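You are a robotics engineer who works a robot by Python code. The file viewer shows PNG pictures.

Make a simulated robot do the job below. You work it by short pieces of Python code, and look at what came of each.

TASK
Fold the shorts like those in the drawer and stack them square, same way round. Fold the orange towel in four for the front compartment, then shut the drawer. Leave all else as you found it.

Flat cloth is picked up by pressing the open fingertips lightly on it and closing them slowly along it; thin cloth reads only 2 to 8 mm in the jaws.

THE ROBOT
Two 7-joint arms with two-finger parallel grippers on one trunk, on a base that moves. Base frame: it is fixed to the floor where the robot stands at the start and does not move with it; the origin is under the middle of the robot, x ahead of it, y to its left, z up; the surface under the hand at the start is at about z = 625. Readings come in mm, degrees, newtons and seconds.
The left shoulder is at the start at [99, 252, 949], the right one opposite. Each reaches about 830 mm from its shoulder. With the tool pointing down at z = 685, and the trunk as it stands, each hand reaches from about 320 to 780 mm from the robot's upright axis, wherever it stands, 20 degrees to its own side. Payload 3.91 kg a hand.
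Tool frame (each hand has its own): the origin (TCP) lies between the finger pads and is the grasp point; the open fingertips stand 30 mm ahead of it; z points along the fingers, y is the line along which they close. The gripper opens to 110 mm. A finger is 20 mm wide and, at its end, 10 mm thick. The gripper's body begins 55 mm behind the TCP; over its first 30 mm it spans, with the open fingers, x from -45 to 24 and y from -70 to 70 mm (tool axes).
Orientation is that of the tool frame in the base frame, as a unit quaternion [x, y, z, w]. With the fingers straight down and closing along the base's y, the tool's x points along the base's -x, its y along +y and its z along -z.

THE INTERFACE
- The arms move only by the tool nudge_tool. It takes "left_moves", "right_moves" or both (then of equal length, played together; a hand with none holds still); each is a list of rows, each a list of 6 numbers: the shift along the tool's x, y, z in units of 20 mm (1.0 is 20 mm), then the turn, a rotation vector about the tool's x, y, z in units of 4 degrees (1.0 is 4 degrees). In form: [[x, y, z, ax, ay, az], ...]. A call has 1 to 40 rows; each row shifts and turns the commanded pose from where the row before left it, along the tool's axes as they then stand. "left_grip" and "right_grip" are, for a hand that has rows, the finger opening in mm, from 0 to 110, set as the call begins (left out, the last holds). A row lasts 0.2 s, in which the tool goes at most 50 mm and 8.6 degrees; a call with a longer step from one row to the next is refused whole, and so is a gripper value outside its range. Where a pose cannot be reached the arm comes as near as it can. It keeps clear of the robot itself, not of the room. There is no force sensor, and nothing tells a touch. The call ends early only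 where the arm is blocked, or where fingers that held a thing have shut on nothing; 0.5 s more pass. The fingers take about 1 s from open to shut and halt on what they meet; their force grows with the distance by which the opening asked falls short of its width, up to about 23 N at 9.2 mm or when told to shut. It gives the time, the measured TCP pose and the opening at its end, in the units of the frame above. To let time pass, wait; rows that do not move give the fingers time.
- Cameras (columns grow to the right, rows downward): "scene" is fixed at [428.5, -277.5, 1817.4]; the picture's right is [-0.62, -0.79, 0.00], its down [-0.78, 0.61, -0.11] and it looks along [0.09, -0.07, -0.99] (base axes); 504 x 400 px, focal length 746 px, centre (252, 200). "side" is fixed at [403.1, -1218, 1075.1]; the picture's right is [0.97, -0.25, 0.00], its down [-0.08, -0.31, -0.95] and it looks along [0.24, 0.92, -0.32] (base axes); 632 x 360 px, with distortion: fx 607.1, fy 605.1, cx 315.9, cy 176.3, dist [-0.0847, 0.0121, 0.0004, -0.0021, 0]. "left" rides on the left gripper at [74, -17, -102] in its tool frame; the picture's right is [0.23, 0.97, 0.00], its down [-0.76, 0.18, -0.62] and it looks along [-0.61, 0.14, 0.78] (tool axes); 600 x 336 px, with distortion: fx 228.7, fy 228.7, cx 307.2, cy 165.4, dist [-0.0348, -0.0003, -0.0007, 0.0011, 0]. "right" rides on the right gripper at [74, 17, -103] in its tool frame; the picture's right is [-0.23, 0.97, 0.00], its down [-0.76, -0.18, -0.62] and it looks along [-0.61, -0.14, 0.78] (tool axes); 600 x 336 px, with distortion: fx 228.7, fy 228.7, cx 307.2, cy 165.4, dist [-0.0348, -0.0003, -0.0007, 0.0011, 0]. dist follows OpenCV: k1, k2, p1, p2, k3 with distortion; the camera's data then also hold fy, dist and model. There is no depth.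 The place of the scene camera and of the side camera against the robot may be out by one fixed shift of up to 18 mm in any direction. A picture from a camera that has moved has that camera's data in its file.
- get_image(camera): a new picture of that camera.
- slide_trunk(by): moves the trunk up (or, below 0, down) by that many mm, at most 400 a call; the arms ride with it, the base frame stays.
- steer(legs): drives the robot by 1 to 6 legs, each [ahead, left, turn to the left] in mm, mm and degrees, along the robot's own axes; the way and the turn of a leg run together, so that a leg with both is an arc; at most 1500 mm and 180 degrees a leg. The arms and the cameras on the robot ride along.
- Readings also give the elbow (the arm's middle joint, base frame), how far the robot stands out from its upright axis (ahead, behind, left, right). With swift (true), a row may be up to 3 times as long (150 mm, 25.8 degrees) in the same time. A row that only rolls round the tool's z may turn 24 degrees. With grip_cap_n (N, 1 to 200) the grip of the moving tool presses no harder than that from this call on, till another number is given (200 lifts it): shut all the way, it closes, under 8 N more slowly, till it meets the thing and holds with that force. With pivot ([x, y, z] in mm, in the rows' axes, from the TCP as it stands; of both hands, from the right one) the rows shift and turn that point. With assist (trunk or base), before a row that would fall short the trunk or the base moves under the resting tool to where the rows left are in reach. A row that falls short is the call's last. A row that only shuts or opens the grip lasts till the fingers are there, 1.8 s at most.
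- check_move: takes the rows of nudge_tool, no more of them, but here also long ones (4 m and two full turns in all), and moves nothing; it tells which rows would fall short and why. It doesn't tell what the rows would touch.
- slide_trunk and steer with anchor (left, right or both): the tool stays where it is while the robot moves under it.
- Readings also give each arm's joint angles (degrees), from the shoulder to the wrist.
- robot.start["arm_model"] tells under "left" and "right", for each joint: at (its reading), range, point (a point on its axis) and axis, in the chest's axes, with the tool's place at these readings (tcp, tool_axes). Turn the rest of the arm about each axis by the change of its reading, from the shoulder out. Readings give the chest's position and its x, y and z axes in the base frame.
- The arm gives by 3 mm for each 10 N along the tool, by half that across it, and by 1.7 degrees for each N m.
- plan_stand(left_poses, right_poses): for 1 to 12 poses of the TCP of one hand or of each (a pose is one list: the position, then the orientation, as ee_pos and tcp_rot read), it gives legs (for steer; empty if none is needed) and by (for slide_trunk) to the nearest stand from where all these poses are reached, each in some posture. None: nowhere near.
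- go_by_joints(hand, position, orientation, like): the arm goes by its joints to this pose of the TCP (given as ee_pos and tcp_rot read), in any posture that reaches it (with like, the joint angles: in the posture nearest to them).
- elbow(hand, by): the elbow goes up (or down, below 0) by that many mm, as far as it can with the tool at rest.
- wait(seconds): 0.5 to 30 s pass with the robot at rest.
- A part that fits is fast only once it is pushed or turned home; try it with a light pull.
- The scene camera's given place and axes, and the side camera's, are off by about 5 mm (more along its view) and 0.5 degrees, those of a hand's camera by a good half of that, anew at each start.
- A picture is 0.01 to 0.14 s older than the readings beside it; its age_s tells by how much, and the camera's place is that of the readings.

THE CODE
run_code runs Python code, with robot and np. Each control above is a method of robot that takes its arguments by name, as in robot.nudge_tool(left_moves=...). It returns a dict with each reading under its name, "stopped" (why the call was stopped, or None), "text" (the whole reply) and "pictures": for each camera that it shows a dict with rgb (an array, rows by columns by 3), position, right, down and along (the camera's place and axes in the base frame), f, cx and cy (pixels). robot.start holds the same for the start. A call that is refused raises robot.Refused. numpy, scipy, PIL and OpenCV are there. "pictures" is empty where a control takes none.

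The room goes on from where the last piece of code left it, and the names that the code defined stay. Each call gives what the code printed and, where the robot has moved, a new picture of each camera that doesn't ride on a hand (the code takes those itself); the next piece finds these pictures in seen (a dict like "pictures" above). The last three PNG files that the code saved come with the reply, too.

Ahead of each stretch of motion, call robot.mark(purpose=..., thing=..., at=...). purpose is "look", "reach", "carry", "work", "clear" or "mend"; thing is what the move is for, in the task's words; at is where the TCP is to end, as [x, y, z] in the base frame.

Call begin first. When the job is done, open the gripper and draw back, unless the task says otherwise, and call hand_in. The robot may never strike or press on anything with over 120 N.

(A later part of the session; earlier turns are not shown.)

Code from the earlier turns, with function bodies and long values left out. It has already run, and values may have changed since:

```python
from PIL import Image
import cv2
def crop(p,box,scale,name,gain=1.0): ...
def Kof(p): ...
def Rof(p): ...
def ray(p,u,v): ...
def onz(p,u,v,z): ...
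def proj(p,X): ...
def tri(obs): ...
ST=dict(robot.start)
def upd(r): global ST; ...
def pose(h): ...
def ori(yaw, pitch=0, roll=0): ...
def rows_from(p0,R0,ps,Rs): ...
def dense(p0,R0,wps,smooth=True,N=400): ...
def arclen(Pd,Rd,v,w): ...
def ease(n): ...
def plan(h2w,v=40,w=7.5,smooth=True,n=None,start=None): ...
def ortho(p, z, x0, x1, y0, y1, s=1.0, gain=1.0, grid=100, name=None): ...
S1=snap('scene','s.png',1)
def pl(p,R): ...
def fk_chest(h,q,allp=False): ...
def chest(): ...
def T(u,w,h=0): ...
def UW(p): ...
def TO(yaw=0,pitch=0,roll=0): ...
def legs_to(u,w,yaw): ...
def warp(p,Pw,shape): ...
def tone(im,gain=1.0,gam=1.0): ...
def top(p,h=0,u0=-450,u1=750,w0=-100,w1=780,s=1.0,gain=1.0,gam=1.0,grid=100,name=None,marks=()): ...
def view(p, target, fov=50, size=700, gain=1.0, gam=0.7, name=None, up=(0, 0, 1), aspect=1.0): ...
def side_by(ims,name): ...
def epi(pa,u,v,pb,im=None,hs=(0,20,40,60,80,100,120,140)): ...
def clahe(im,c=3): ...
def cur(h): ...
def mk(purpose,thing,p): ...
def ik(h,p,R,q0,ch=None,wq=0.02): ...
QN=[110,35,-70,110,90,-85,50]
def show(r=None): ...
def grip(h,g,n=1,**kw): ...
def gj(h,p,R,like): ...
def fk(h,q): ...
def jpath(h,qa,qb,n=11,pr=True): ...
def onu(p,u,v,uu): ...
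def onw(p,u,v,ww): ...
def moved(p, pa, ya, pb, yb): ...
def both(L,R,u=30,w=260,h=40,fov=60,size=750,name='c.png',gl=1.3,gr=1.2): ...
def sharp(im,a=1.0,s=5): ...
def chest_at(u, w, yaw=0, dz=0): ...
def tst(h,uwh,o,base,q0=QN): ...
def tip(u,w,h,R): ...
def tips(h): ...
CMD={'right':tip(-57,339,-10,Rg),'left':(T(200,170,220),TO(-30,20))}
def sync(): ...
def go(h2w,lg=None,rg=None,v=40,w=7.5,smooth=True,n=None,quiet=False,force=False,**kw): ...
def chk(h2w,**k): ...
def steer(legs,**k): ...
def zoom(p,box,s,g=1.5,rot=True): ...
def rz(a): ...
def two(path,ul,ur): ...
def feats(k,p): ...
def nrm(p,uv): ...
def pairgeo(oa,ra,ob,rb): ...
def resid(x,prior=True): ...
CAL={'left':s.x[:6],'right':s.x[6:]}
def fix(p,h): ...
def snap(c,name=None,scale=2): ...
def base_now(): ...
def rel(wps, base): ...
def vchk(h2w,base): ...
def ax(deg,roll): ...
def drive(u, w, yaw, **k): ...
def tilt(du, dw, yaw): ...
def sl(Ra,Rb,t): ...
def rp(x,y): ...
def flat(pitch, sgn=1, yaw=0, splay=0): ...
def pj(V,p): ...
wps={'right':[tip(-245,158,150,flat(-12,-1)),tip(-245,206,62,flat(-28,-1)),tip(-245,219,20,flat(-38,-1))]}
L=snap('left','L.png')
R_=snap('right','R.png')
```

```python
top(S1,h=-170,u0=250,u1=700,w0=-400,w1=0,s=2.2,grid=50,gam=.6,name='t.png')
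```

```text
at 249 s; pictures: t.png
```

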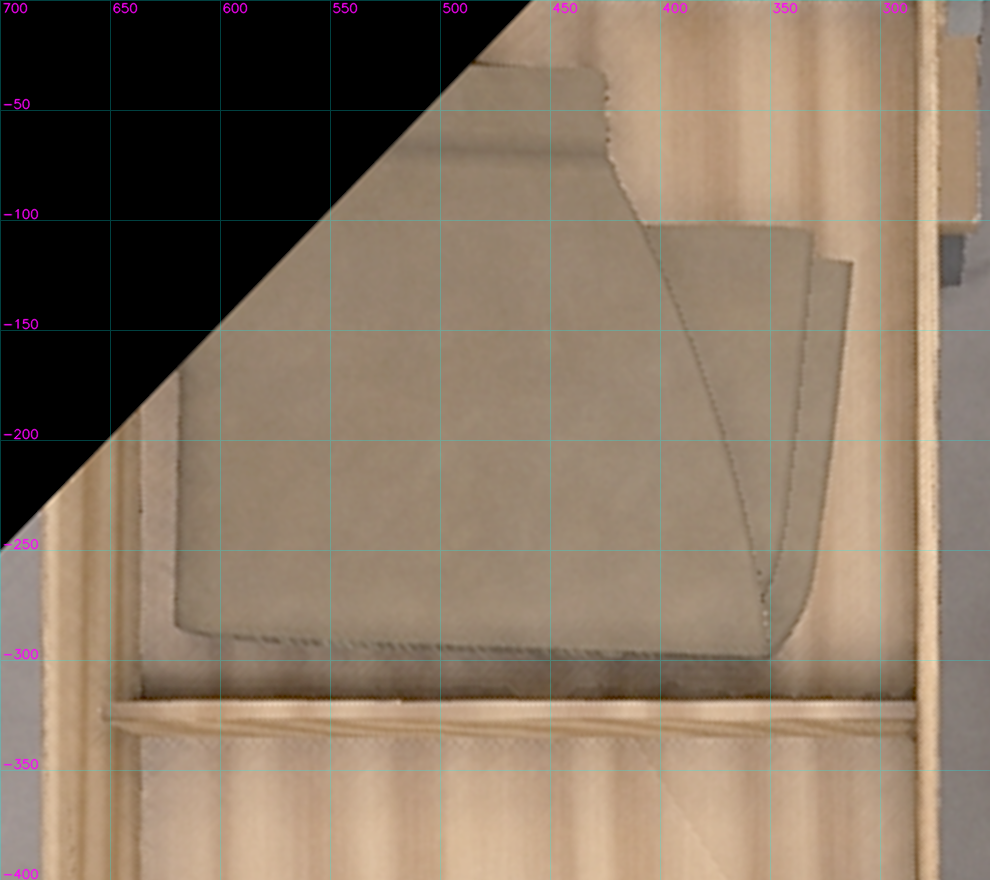

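```python
for pe in (-34,-30,-26,-22):
    wps={'right':[tip(-240,236,62,flat(pe+2,-1)),tip(-240,257,22,flat(pe,-1))]}
    r=chk(wps,v=18)
    if 'short' not in r['text']: break
mk('work','shorts',wps['right'][-1][0])
go(wps,v=18)
L=snap('left','L.png'); R_=snap('right','R.png')
top(L,h=10,u0=-450,u1=100,w0=-150,w1=450,s=1.4,name='t.png')
```

```text
7 rows: right hand would fall short: row 5, 6, 7 (row 5: the arm is stretched; short by 9.0 mm and 0.0 degrees; the last pose is in reach with the trunk moved by -50.0 mm; with assist the robot looks for a place from which the rows are in reach)
7 rows: right hand would fall short: row 7 (row 7: the arm is stretched; short by 8.0 mm and 0.0 degrees; the last pose is in reach with the trunk moved by -50.0 mm; with assist the robot looks for a place from which the rows are in reach)
8 rows: every row is in reach
left uwh [-16.4 172.7 329.9] z [0.03, -0.01, -1.0] y [0.35, 0.94, 0.0] grip 100.0 q [136.0, 17.0, -88.0, 84.0, 109.0, -101.0, -0.0] elb [250.2  42.4 459. ]
right uwh [-240.4  267.8   50.1] z [0.0, -0.44, -0.9] y [0.0, -0.9, 0.44] grip 5.5 q [109.0, 7.0, -105.0, 32.0, 110.0, -99.0, -66.0] elb [-335.3   66.3  293.1]
t 251.3 base [ -71.5 -327.2] -0.1 trunk [-410.0, 105.0] stopped None
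off cmd {'right': [-0.4, -2.4, 1.1]}
at 252 s; pictures: scene, side, L.png, R.png, t.png
```

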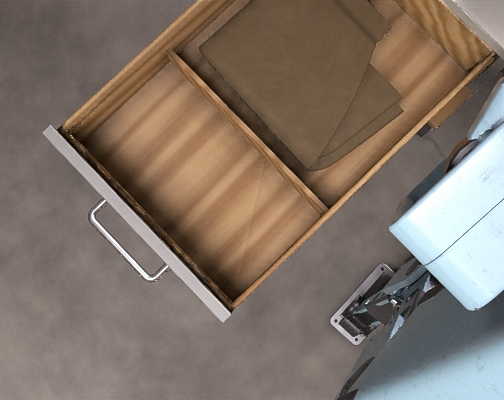

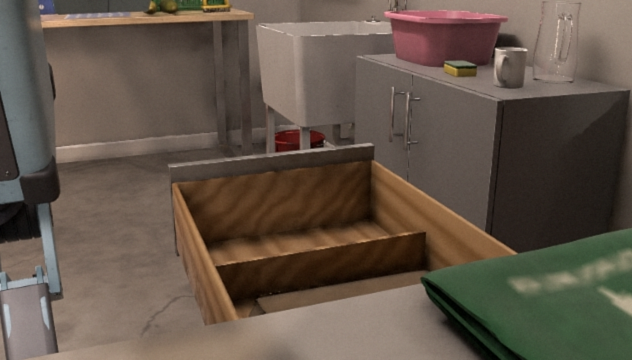

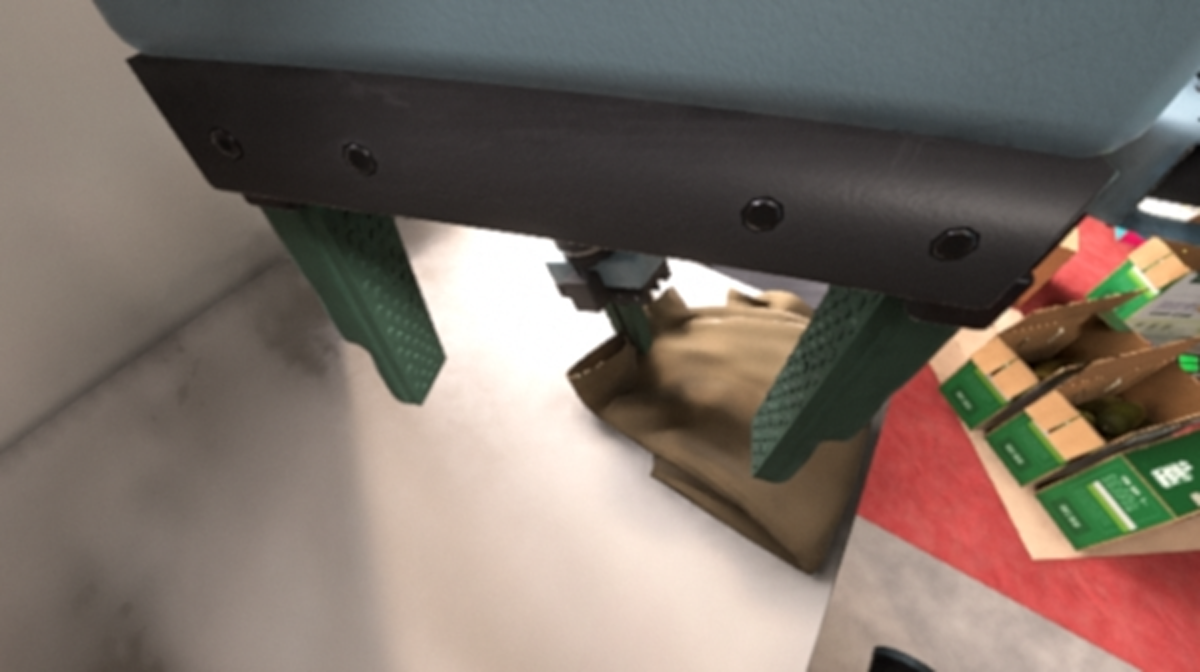

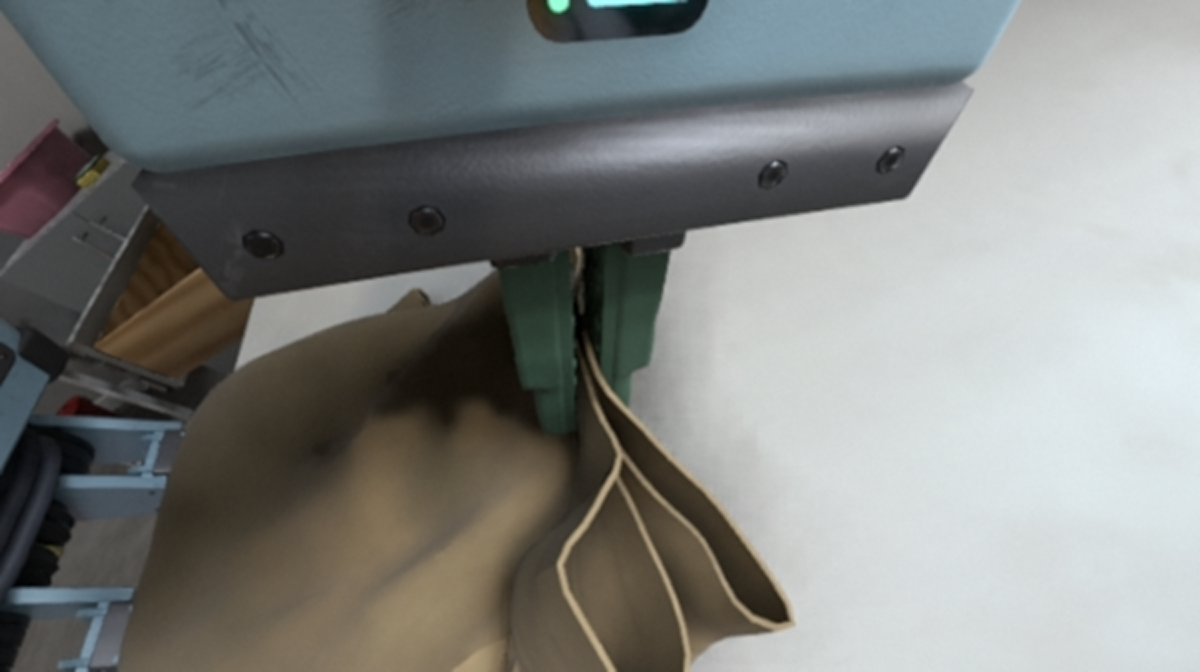

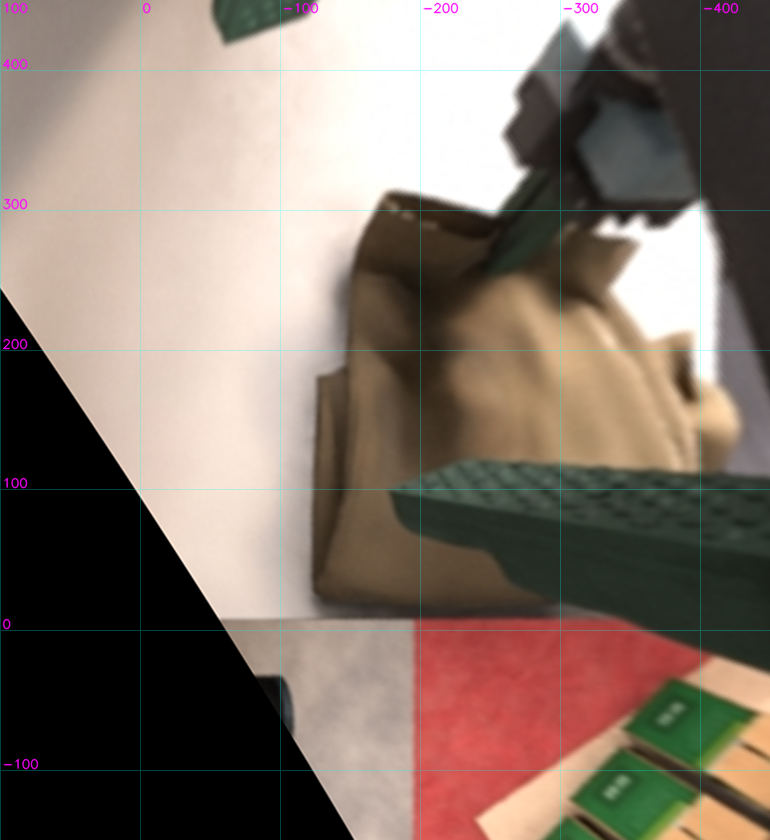

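```python
wps={'right':[tip(-240,272,26,flat(-22,-1)),tip(-240,290,52,flat(-14,-1)),tip(-240,280,100,flat(-5,-1))]}
chk(wps,v=16)
mk('clear','shorts',wps['right'][-1][0])
grip('right',24)
go(wps,v=16)
L=snap('left','L.png'); R_=snap('right','R.png')
top(L,h=10,u0=-450,u1=100,w0=-150,w1=450,s=1.4,name='t.png')
```

```text
8 rows: every row is in reach
grip [23.5] None
left uwh [-16.3 172.8 329.7] z [0.03, -0.01, -1.0] y [0.35, 0.94, 0.0] grip 100.0 q [136.0, 17.0, -88.0, 84.0, 109.0, -101.0, -0.0] elb [250.   42.5 460. ]
right uwh [-239.2  281.2  131.2] z [0.0, -0.09, -1.0] y [0.0, -1.0, 0.09] grip 23.5 q [121.0, 23.0, -105.0, 67.0, 103.0, -84.0, -48.0] elb [-422.5   53.6  367.1]
t 254.7 base [ -71.5 -327.2] -0.1 trunk [-410.0, 105.0] stopped None
off cmd {'right': [0.8, -1.5, 1.3]}
at 255 s; pictures: scene, side, L.png, R.png, t.png
```

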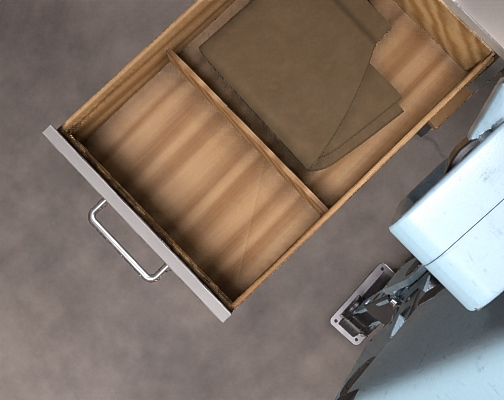

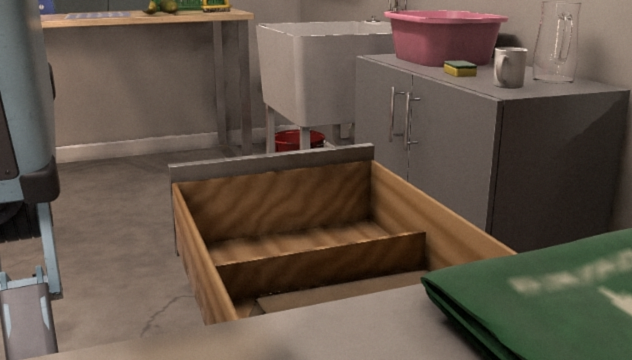

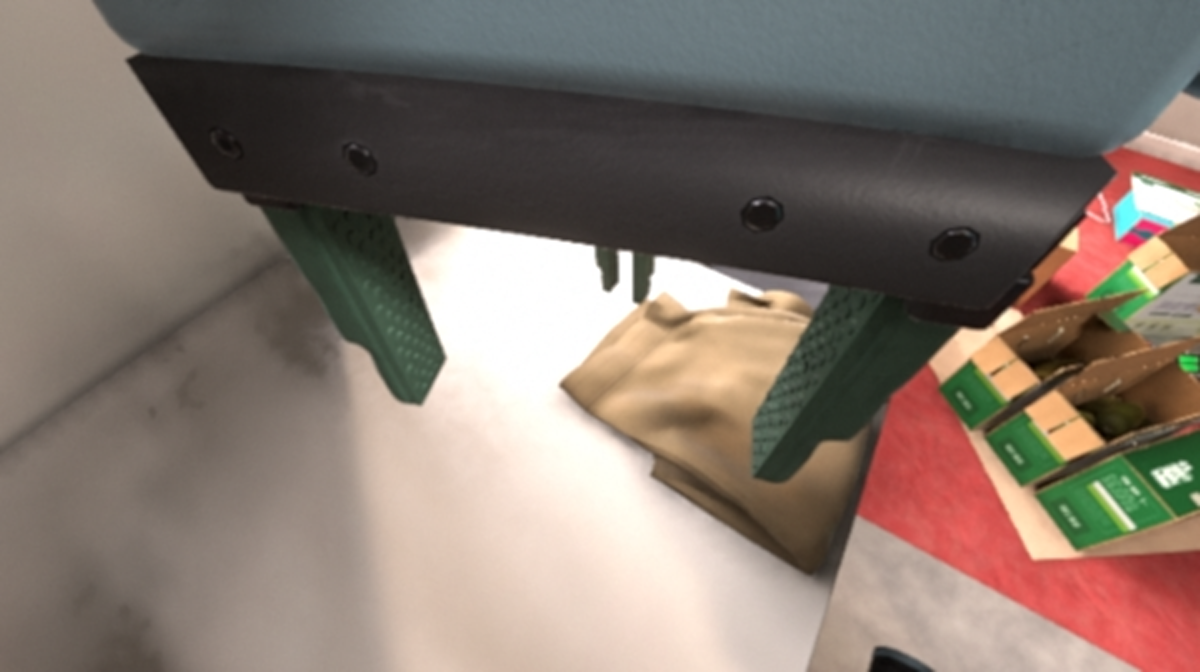

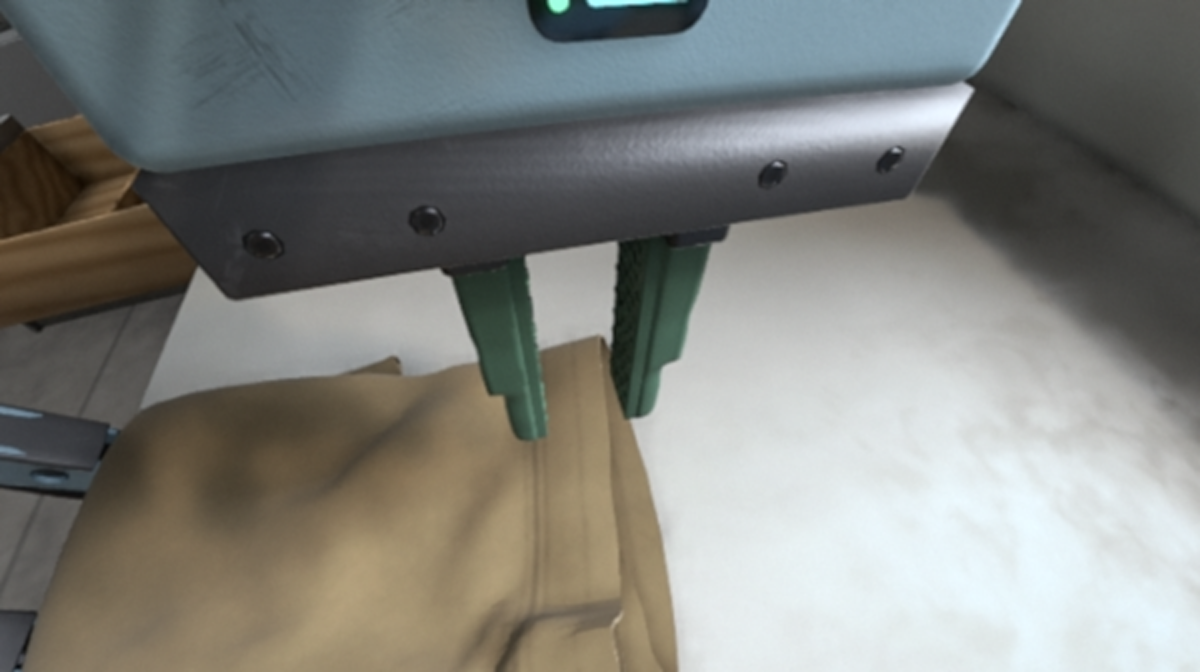

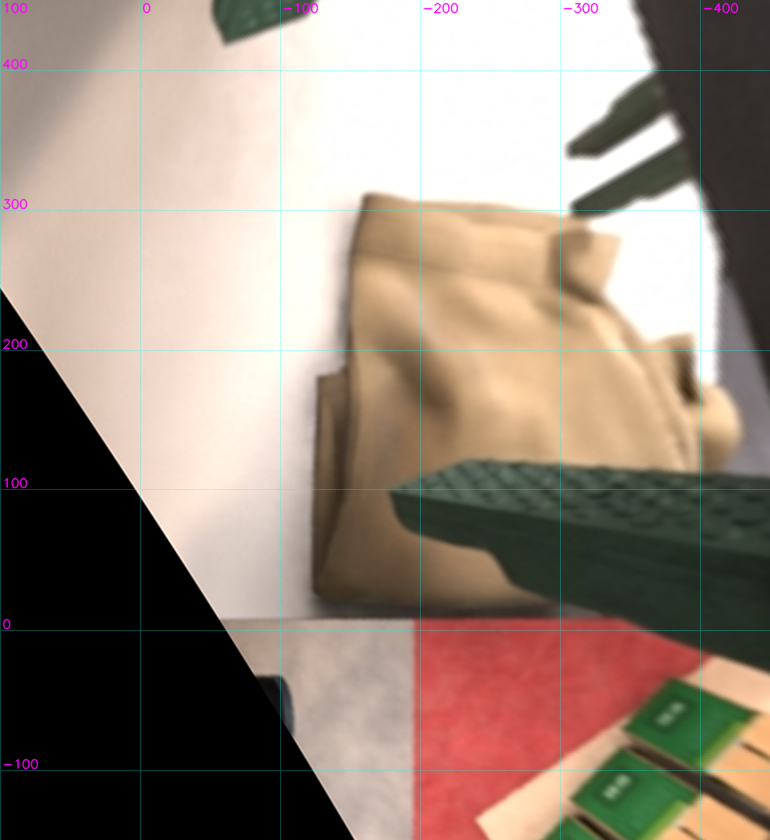

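```python
mk('reach','shorts',tip(-262,100,10,TO(0))[0])
go({'right':[tip(-250,170,150,TO(0,0,0)*rz(-45)),tip(-262,60,150,TO(0))]},rg=100)
R_=snap('right','R.png')
top(R_,h=15,u0=-470,u1=-70,w0=-60,w1=360,s=2.2,grid=50,name='t.png',gam=.8)
```

```text
left uwh [-16.3 172.8 329.7] z [0.03, -0.01, -1.0] y [0.35, 0.94, 0.0] grip 100.0 q [136.0, 17.0, -88.0, 84.0, 109.0, -101.0, -0.0] elb [250.   42.5 460. ]
right uwh [-261.4   58.   181.3] z [-0.0, 0.0, -1.0] y [1.0, -0.01, -0.0] grip 100.0 q [141.0, 47.0, -113.0, 130.0, 100.0, -76.0, 77.0] elb [-548.1  -36.6  438.1]
t 257.9 base [ -71.5 -327.2] -0.1 trunk [-410.0, 105.0] stopped None
off cmd {'right': [0.6, -2.0, 1.3]}
at 258 s; pictures: scene, side, R.png, t.png
```

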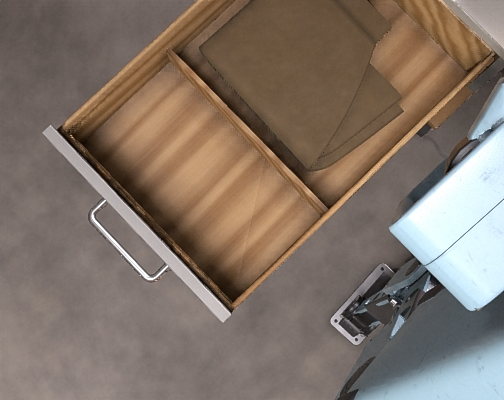

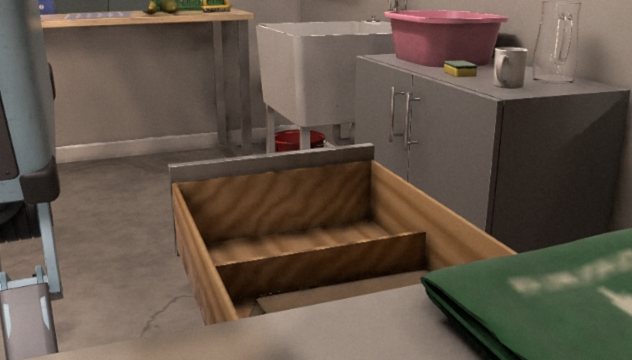

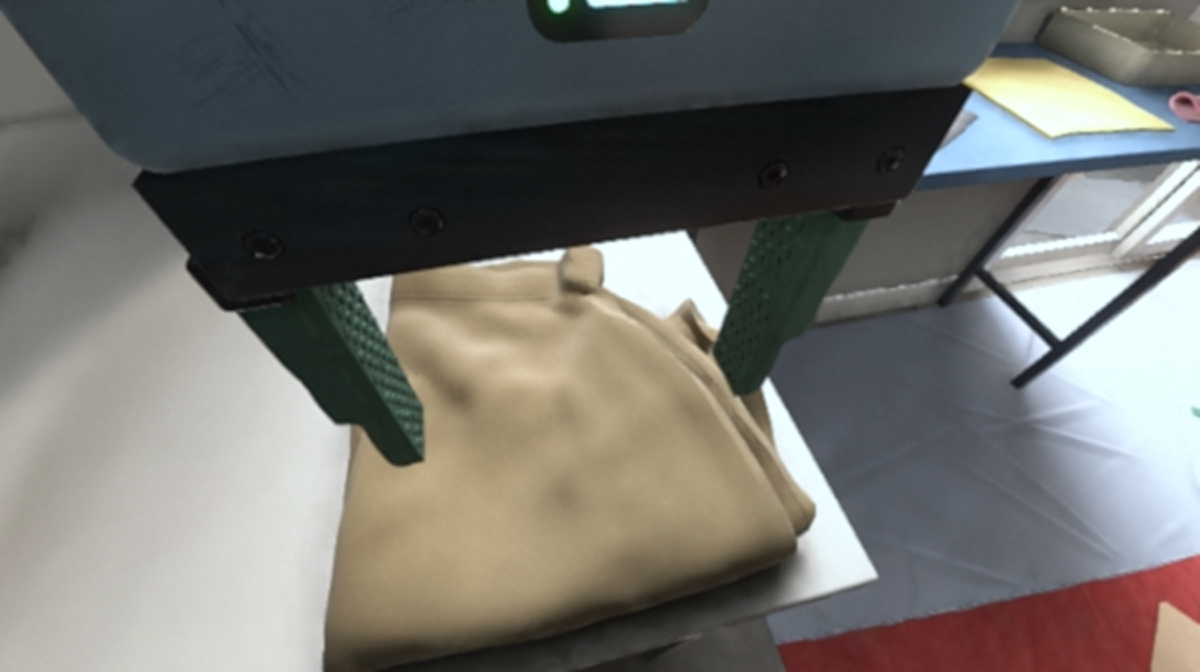

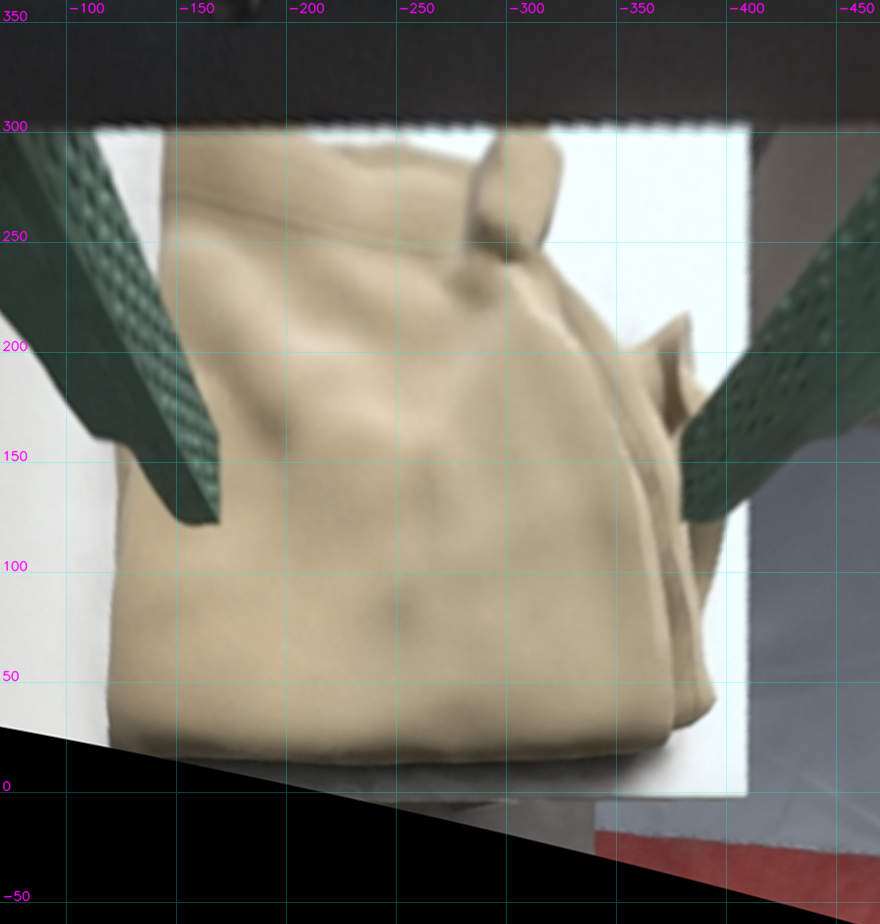

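```python
go({'right':[tip(-252,92,50,TO(0)),tip(-250,95,8,TO(0))]},v=25)
print(tips('right'))
```

```text
left uwh [-16.3 172.2 330.1] z [0.03, -0.01, -1.0] y [0.35, 0.94, 0.0] grip 100.0 q [137.0, 17.0, -88.0, 84.0, 109.0, -101.0, -0.0] elb [250.1  42.5 459. ]
right uwh [-249.3   92.8   40.8] z [0.0, 0.0, -1.0] y [1.0, -0.0, 0.0] grip 100.2 q [125.0, 39.0, -122.0, 118.0, 83.0, -64.0, 78.0] elb [-512.7    9.2  369. ]
t 259.8 base [ -71.5 -327.2] -0.1 trunk [-410.0, 105.0] stopped None
off cmd {'right': [0.7, -2.2, 2.8]}
[-249.3   92.8   10.8]
at 260 s; pictures: scene, side
```

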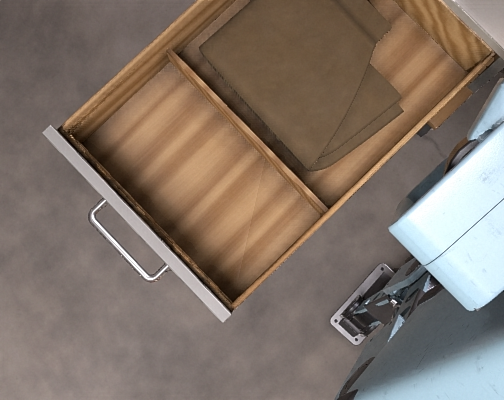

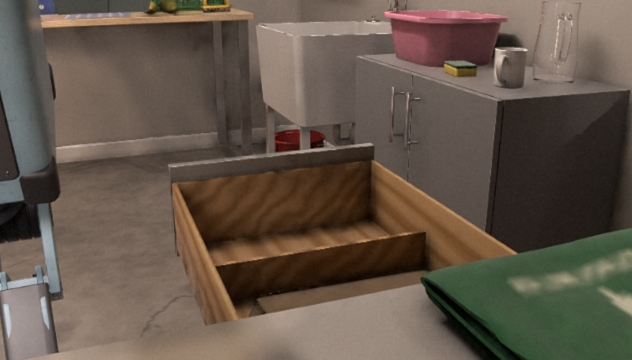

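```python
wp=tip(-238,33,7,TO(0))
mk('work','shorts',wp[0])
go({'right':[wp]},v=16)
L=snap('left','L.png'); R_=snap('right','R.png')
top(L,h=10,u0=-450,u1=100,w0=-150,w1=450,s=1.4,name='t.png')
```

```text
left uwh [-16.4 172.6 329.4] z [0.03, -0.01, -1.0] y [0.35, 0.94, 0.0] grip 100.0 q [136.0, 17.0, -88.0, 84.0, 109.0, -101.0, -0.0] elb [250.   42.3 460.1]
right uwh [-237.1   32.7   39.9] z [0.0, 0.01, -1.0] y [1.0, -0.0, 0.0] grip 100.0 q [124.0, 39.0, -123.0, 130.0, 76.0, -65.0, 91.0] elb [-513.5    9.2  365.9]
t 261.2 base [ -71.5 -327.2] -0.1 trunk [-410.0, 105.0] stopped None
off cmd {'right': [0.9, -0.3, 2.9]}
at 262 s; pictures: scene, side, L.png, R.png, t.png
```

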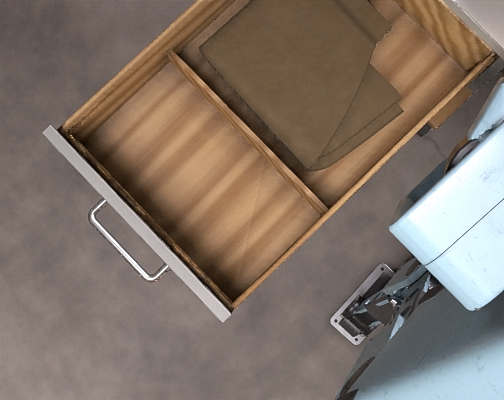

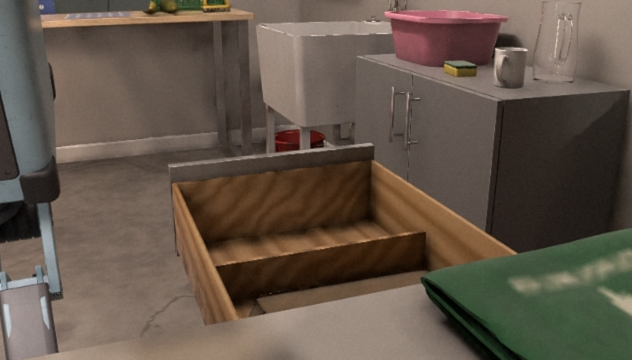

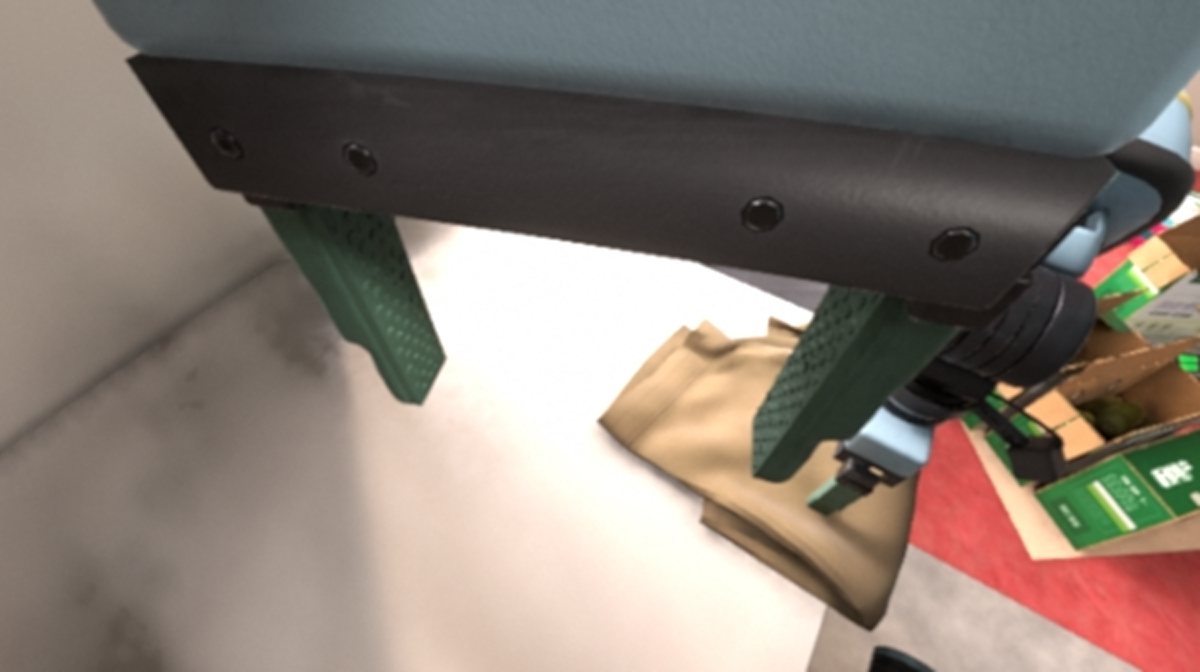

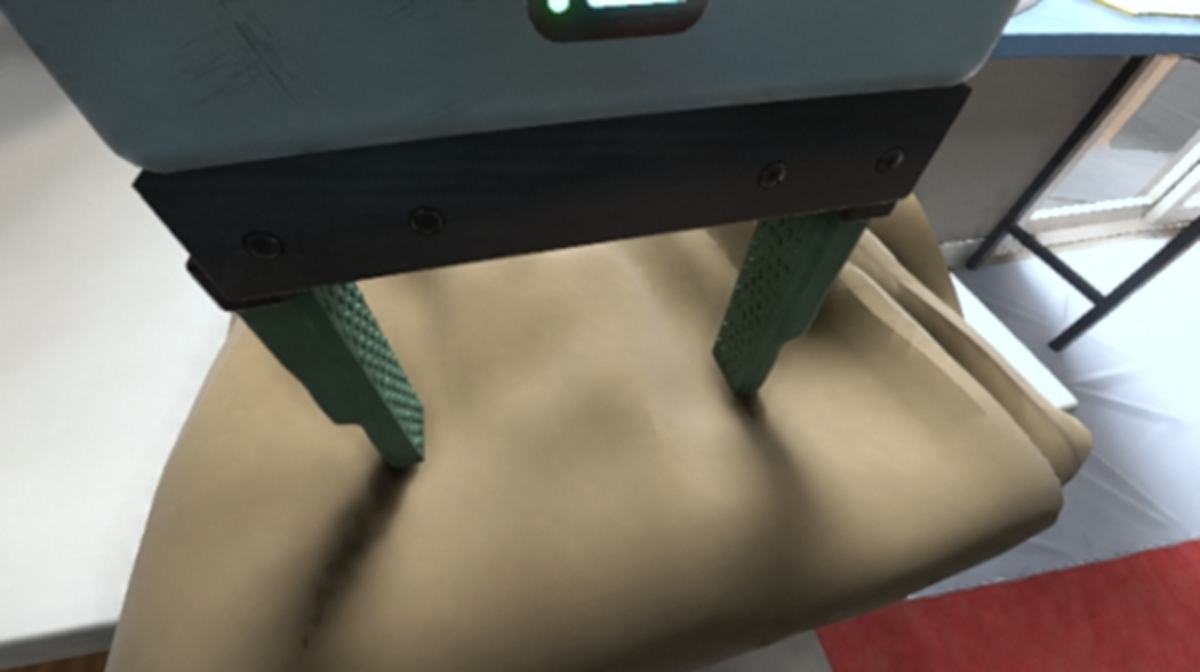

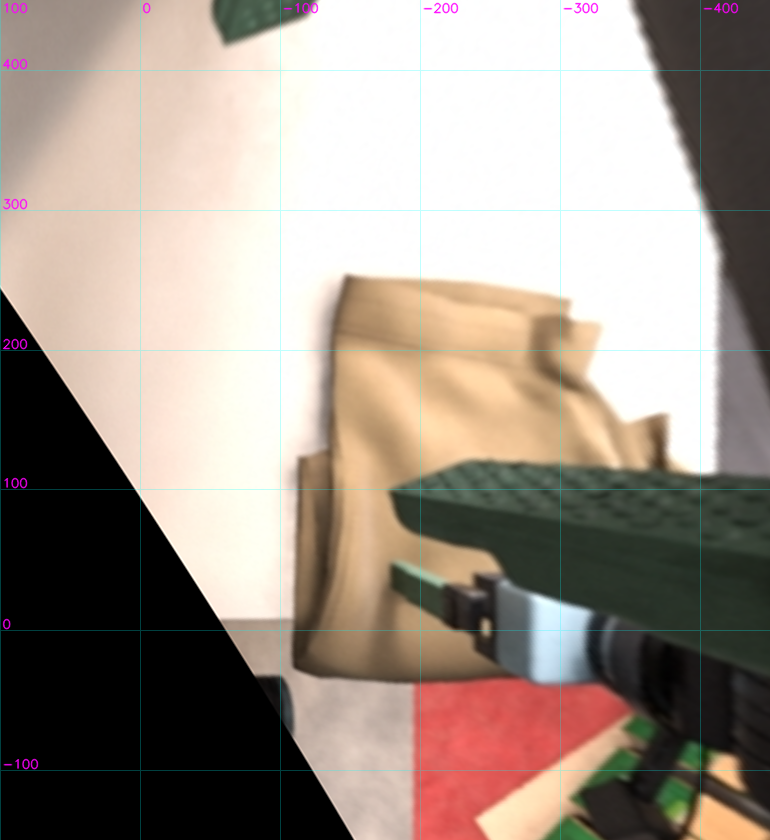

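```python
print(CAL.keys(), {k:CAL[k] for k in CAL})
a=top(S1,h=-178,u0=230,u1=720,w0=-650,w1=120,s=1.1,grid=50,gam=.6)
b=top(S1,h=-58,u0=230,u1=720,w0=-650,w1=120,s=1.1,grid=50,gam=.6)
Image.fromarray(np.hstack([a,b])).save('t.png')
print({k:v for k,v in ST.items() if k not in('pictures','text')})
```

```text
dict_keys(['left', 'right']) {'left': array([-0.5,  0.2,  0.2,  1.9,  6.8,  9.1]), 'right': array([ 0.1,  0.2, -0.1,  1. , -0.1, -2. ])}
{'stopped': None, 'time': 261.2, 'left_ee_pos': [201.1, -968.4, 1132.4], 'left_tcp_rot': [0.973, 0.228, 0.017, -0.003], 'left_grip_width': 100.0, 'left_joint angles': [136.4, 16.8, -88.2, 84.3, 108.9, -101.3, -0.1], 'left_elbow': [453.0, -811.8, 1263.1], 'right_ee_pos': [-32.6, -851.5, 842.9], 'right_tcp_rot': [0.669, 0.743, -0.001, 0.003], 'right_grip_width': 100.0, 'right_joint angles': [123.9, 39.3, -122.6, 129.5, 76.4, -64.9, 91.3], 'right_elbow': [-309.9, -856.0, 1168.9], 'trunk travel left (down, up)': [-410.0, 105.0], 'robot x, y, heading': [95.8, -476.7, -84.3], 'stands out': [560.0, 290.0, 380.0, 520.0], 'chest position': [102.2, -521.6, 1155.8], 'chest axes': [[0.0907, -0.8956, -0.4356], [0.9949, 0.1008, 0.0], [0.0439, -0.4334, 0.9002]], 'arm_model': {'left': {'at': [135.11, 8.88, -85.21, 104.07, 97.85, -94.16, 95.78], 'range': [[-66.0, 170.0], [-23.0, 147.0], [-147.0, 147.0], [2.0, 144.0], [-164.0, 164.0], [-115.0, 115.0], [-172.0, 172.0]], 'point': [[20.0, 182.0, 0.0], [20.0, 252.0, 0.0], [89.6, 267.4, 69.9], [253.6, 273.9, 238.0], [262.3, 173.6, 258.8], [236.9, -33.8, 257.3], [271.0, -33.6, 214.2]], 'axis': [[0.0, -1.0, 0.0], [-0.7084, 0.0, 0.7058], [-0.6973, -0.1544, -0.6999], [0.715, -0.0825, -0.6942], [0.1216, 0.9926, 0.0073], [-0.7797, 0.1001, -0.6181], [-0.6215, -0.0027, 0.7834]], 'slides': [False, False, False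, False, False, False, False], 'tcp': [354.9, -33.2, 108.5], 'tool_axes': [[-0.7834, -0.0006, -0.6215], [-0.0021, 1.0, 0.0017], [0.6215, 0.0027, -0.7834]]}, 'right': {'at': [41.05, 108.58, 10.54, 118.52, -67.7, 92.08, -150.0], 'range': [[-66.0, 170.0], [-23.0, 147.0], [-147.0, 147.0], [2.0, 144.0], [-164.0, 164.0], [-115.0, 115.0], [-172.0, 172.0]], 'point': [[20.0, -182.0, 0.0], [20.0, -252.0, 0.0], [-0.9, -346.6, 24.0], [-30.8, -565.7, 103.3], [36.7, -540.3, 176.5], [172.7, -435.1, 295.0], [207.2, -435.2, 252.1]], 'axis': [[0.0, -1.0, 0.0], [-0.7542, 0.0, -0.6567], [-0.2093, -0.9479, 0.2403], [-0.75, 0.3133, 0.5826], [0.6513, 0.5039, 0.5674], [-0.3917, 0.8636, -0.3173], [0.6259, -0.0026, -0.7799]], 'slides': [False, False, False, False, False, False, False], 'tcp': [291.6, -435.6, 146.9], 'tool_axes': [[-0.7799, -0.0047, -0.6259], [-0.0021, 1.0, -0.005], [0.6259, -0.0026, -0.7799]]}}, "right joints allow a turn about the tool's z of": [80.0, -270.0], "left joints allow a turn about the tool's z of": [170.0, -190.0], 'right hand out of reach, approached as far as the arm can': 'row 4 (row 4: joint 2 at its end (1 is at the shoulder); short by 14.0 mm and 1.0 degrees)', 'stopped in row 12 (left hand)': 'the held thing left the tool; the commanded pose is now the measured one'}
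at 262 s; pictures: t.png
```

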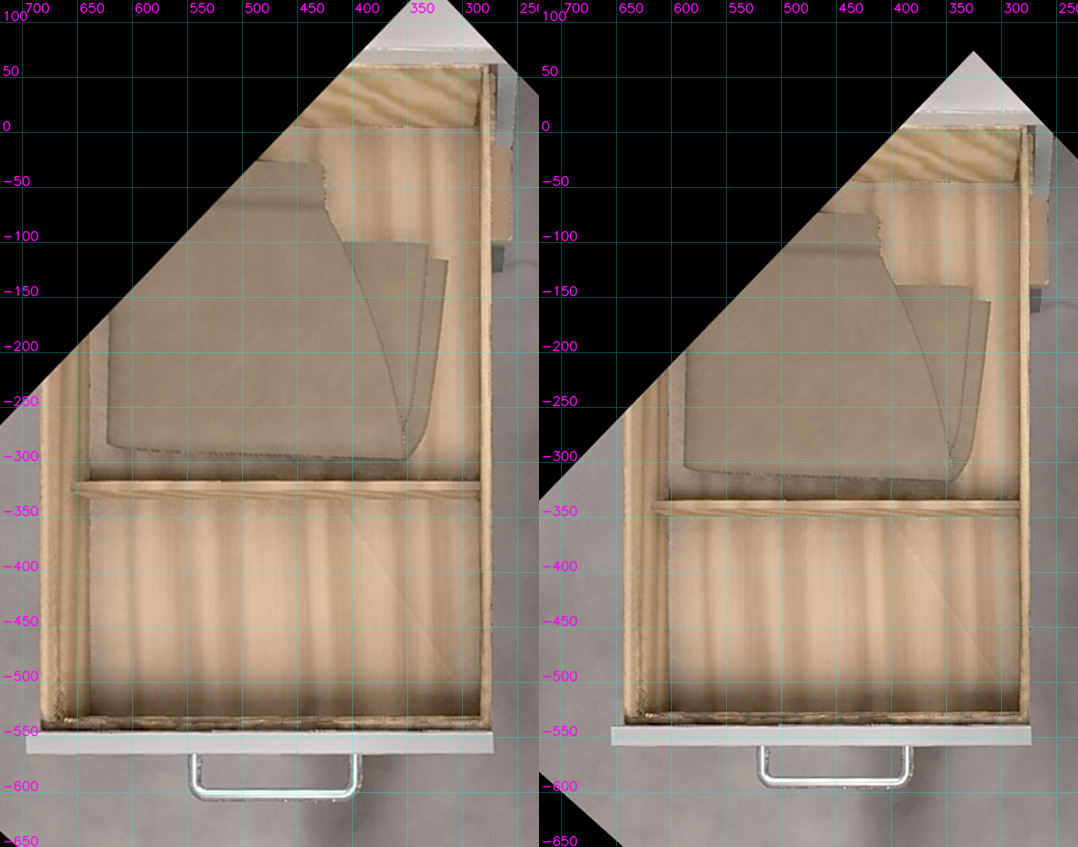

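```python
def tq(h,wp,base,q0=QN,trunk=None):
    ch=chest_at(*base)
    q,e,el=ik(h,wp[0],wp[1],q0,ch); print(h,np.round(UW(wp[0])),base,'err',round(e,1),np.round(q).tolist(),np.round(UW(el)).tolist()); return q
for sg in (1,-1):
    for q0 in ([108,34,-133,128,-4,-88,34],[108,34,-133,128,-4,-88,-140],[108,34,-133,128,-4,-88,150]):
        tq('left',tip(-150,-3,10,flat(55,sg)),(-235,-490,0),q0)
```

```text
left [-150.  -28.   27.] (-235, -490, 0) err 0.0 [107.0, 22.0, -123.0, 123.0, 11.0, -91.0, 31.0] [117.0, -116.0, 276.0]
left [-150.  -28.   27.] (-235, -490, 0) err 0.0 [58.0, 28.0, -72.0, 123.0, -13.0, -90.0, -17.0] [146.0, -255.0, 87.0]
left [-150.  -28.   27.] (-235, -490, 0) err 0.0 [127.0, 2.0, -145.0, 123.0, 23.0, -82.0, 59.0] [13.0, -96.0, 383.0]
left [-150.  -28.   27.] (-235, -490, 0) err 0.0 [127.0, 2.0, -145.0, 123.0, 23.0, -82.0, -121.0] [13.0, -96.0, 384.0]
left [-150.  -28.   27.] (-235, -490, 0) err 0.0 [109.0, 21.0, -124.0, 123.0, 12.0, -90.0, -147.0] [112.0, -113.0, 284.0]
left [-150.  -28.   27.] (-235, -490, 0) err 0.0 [66.0, 29.0, -79.0, 123.0, -10.0, -91.0, 170.0] [154.0, -230.0, 110.0]
at 262 s; pictures: none, as the robot has not moved
```

```python
uL,uR=-153,-326
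FL,FR=flat(58,1),flat(58,-1)
mk('reach','shorts',tip(uR,-1,12,FR)[0])
go({'right':[tip(-238,40,72,TO(0))]},quiet=True)
drive(-205,-490,0)
wps={'left':[tip(-150,-70,190,sl(CMD['left'][1],FL,.5)),tip(uL,-80,48,FL)],'right':[tip(uR,-80,48,FR)]}
chk(wps)
```

```text
left uwh [-151.2    7.8  330.9] z [0.04, -0.01, -1.0] y [0.35, 0.94, 0.01] grip 100.0 q [137.0, 17.0, -88.0, 84.0, 109.0, -102.0, 0.0] elb [ 116.9 -121.   458.2]
right uwh [-371.6 -127.   103.5] z [0.0, 0.0, -1.0] y [1.0, -0.01, 0.0] grip 100.0 q [132.0, 42.0, -118.0, 132.0, 88.0, -69.0, 87.0] elb [-655.8 -166.2  404. ]
t 264.1 base [-204.6 -490. ] 0.1 trunk [-407.0, 107.0] stopped None
16 rows: every row is in reach
at 264 s; pictures: scene, side
```

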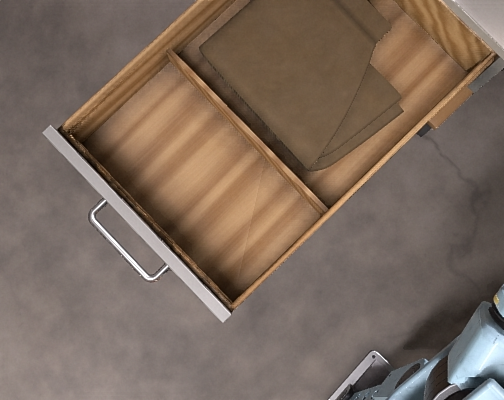

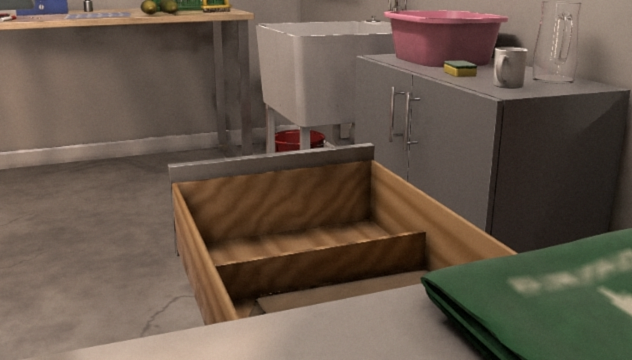

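```python
L0=snap('left'); 
go(wps,lg=96,rg=96)
L=snap('left'); R_=snap('right')
def ovl(P,target,pts,fov=70,size=520,gam=.7):
    V=view(P,target,fov=fov,size=size,aspect=1.3,gam=gam); im=V['rgb'].copy()
    for p,c in pts: cv2.circle(im,pj(V,p),3,c,-1)
    return im
a=ovl(L,T(uL-20,-20,5),[(T(uu,-43,hh),(255,0,0) if hh==0 else (0,255,255)) for hh in(-30,-15,0,15,30) for uu in (uL+45,uL,uL-45)]+[(T(uu,0,0),(255,0,255)) for uu in range(-300,0,20)])
b=ovl(R_,T(uR+20,-20,5),[(T(uu,-43,hh),(255,0,0) if hh==0 else (0,255,255)) for hh in(-30,-15,0,15,30) for uu in (uR+45,uR,uR-37)]+[(T(uu,0,0),(255,0,255)) for uu in range(-420,-200,20)])
Image.fromarray(np.hstack([a,b])).save('v.png')
top(L0,h=12,u0=-450,u1=0,w0=-100,w1=350,s=1.6,name='t.png',grid=50)
```

```text
left uwh [-151.5 -104.2   63. ] z [-0.0, 0.85, -0.53] y [0.0, 0.53, 0.85] grip 96.0 q [119.0, 1.0, -133.0, 132.0, 26.0, -105.0, 55.0] elb [ 33.6 -93.  340.8]
right uwh [-324.9 -102.9   63. ] z [-0.0, 0.85, -0.53] y [-0.0, -0.53, -0.85] grip 96.0 q [128.0, 3.0, -147.0, 140.0, 21.0, -100.0, 67.0] elb [-452.6  -96.2  388.1]
t 268.3 base [-204.2 -490.3] 0.1 trunk [-407.0, 107.0] stopped None
off cmd {'left': [1.5, 1.2, -0.9], 'right': [1.1, 2.6, -0.9]}
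at 268 s; pictures: scene, side, v.png, t.png
```

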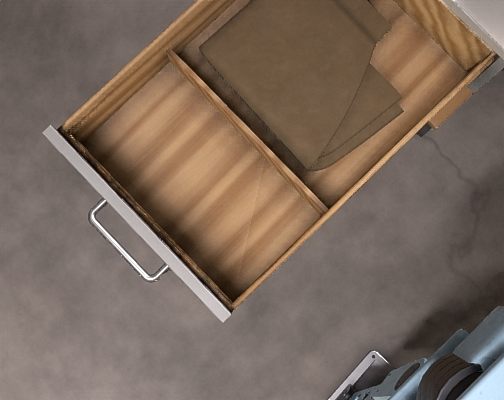

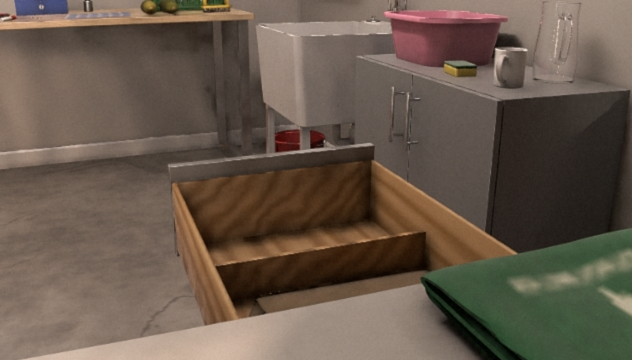

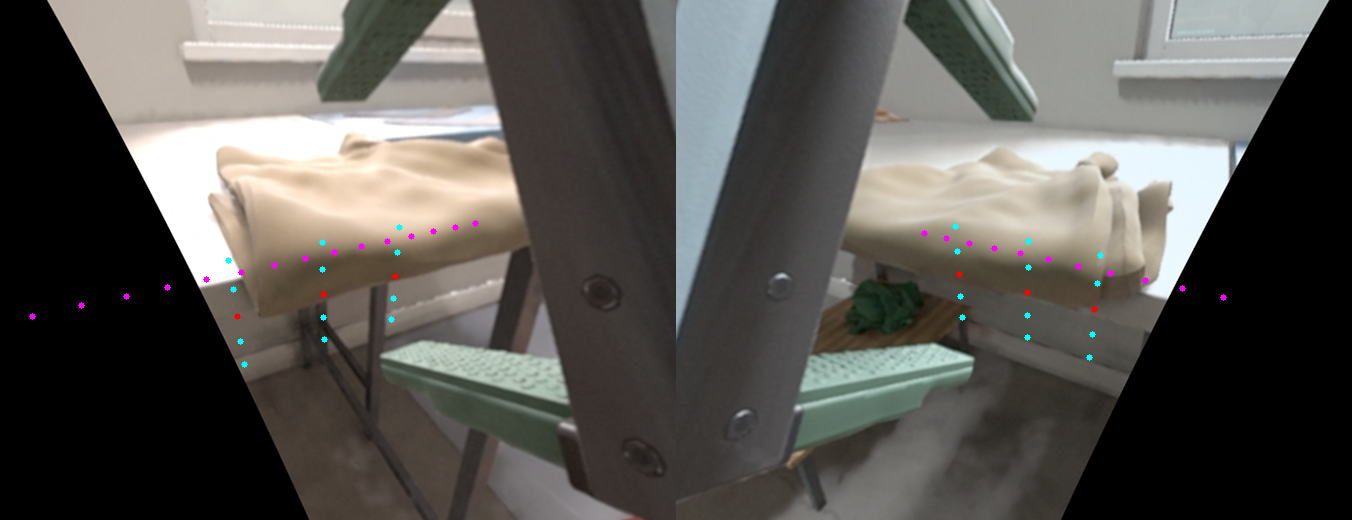

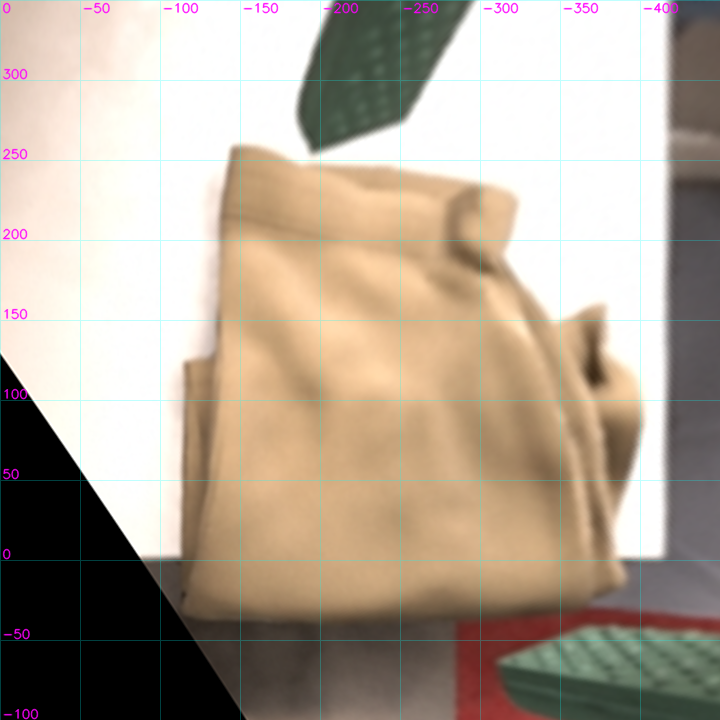

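```python
go({'left':[tip(uL,-42,18,FL),tip(uL,-3,8,FL)],'right':[tip(uR,-42,21,FR),tip(uR,-3,11,FR)]},v=20,quiet=True)
go({'left':[tip(uL,1,11,FL)],'right':[tip(uR,1,14,FR)]},lg=0,rg=0,n=6)
L=snap('left'); R_=snap('right')
a=ovl(L,T(uL-20,0,10),[],fov=80); b=ovl(R_,T(uR+20,0,10),[],fov=80)
Image.fromarray(np.hstack([a,b])).save('v.png')
```

```text
left uwh [-151.9  -23.6   25.4] z [-0.0, 0.85, -0.53] y [0.0, 0.53, 0.85] grip 10.2 q [113.0, 10.0, -130.0, 118.0, 16.0, -92.0, 42.0] elb [ 84.3 -96.2 305.1]
right uwh [-324.7  -22.    29.5] z [0.0, 0.85, -0.53] y [0.0, -0.53, -0.85] grip 13.5 q [114.0, 24.0, -132.0, 125.0, 7.0, -89.0, 38.0] elb [-567.6 -113.7  307.1]
t 273.2 base [-204.2 -490.3] 0.1 trunk [-407.0, 107.0] stopped None
off cmd {'left': [1.1, 0.9, -1.5], 'right': [1.3, 2.4, -0.4]}
at 273 s; pictures: scene, side, v.png
```

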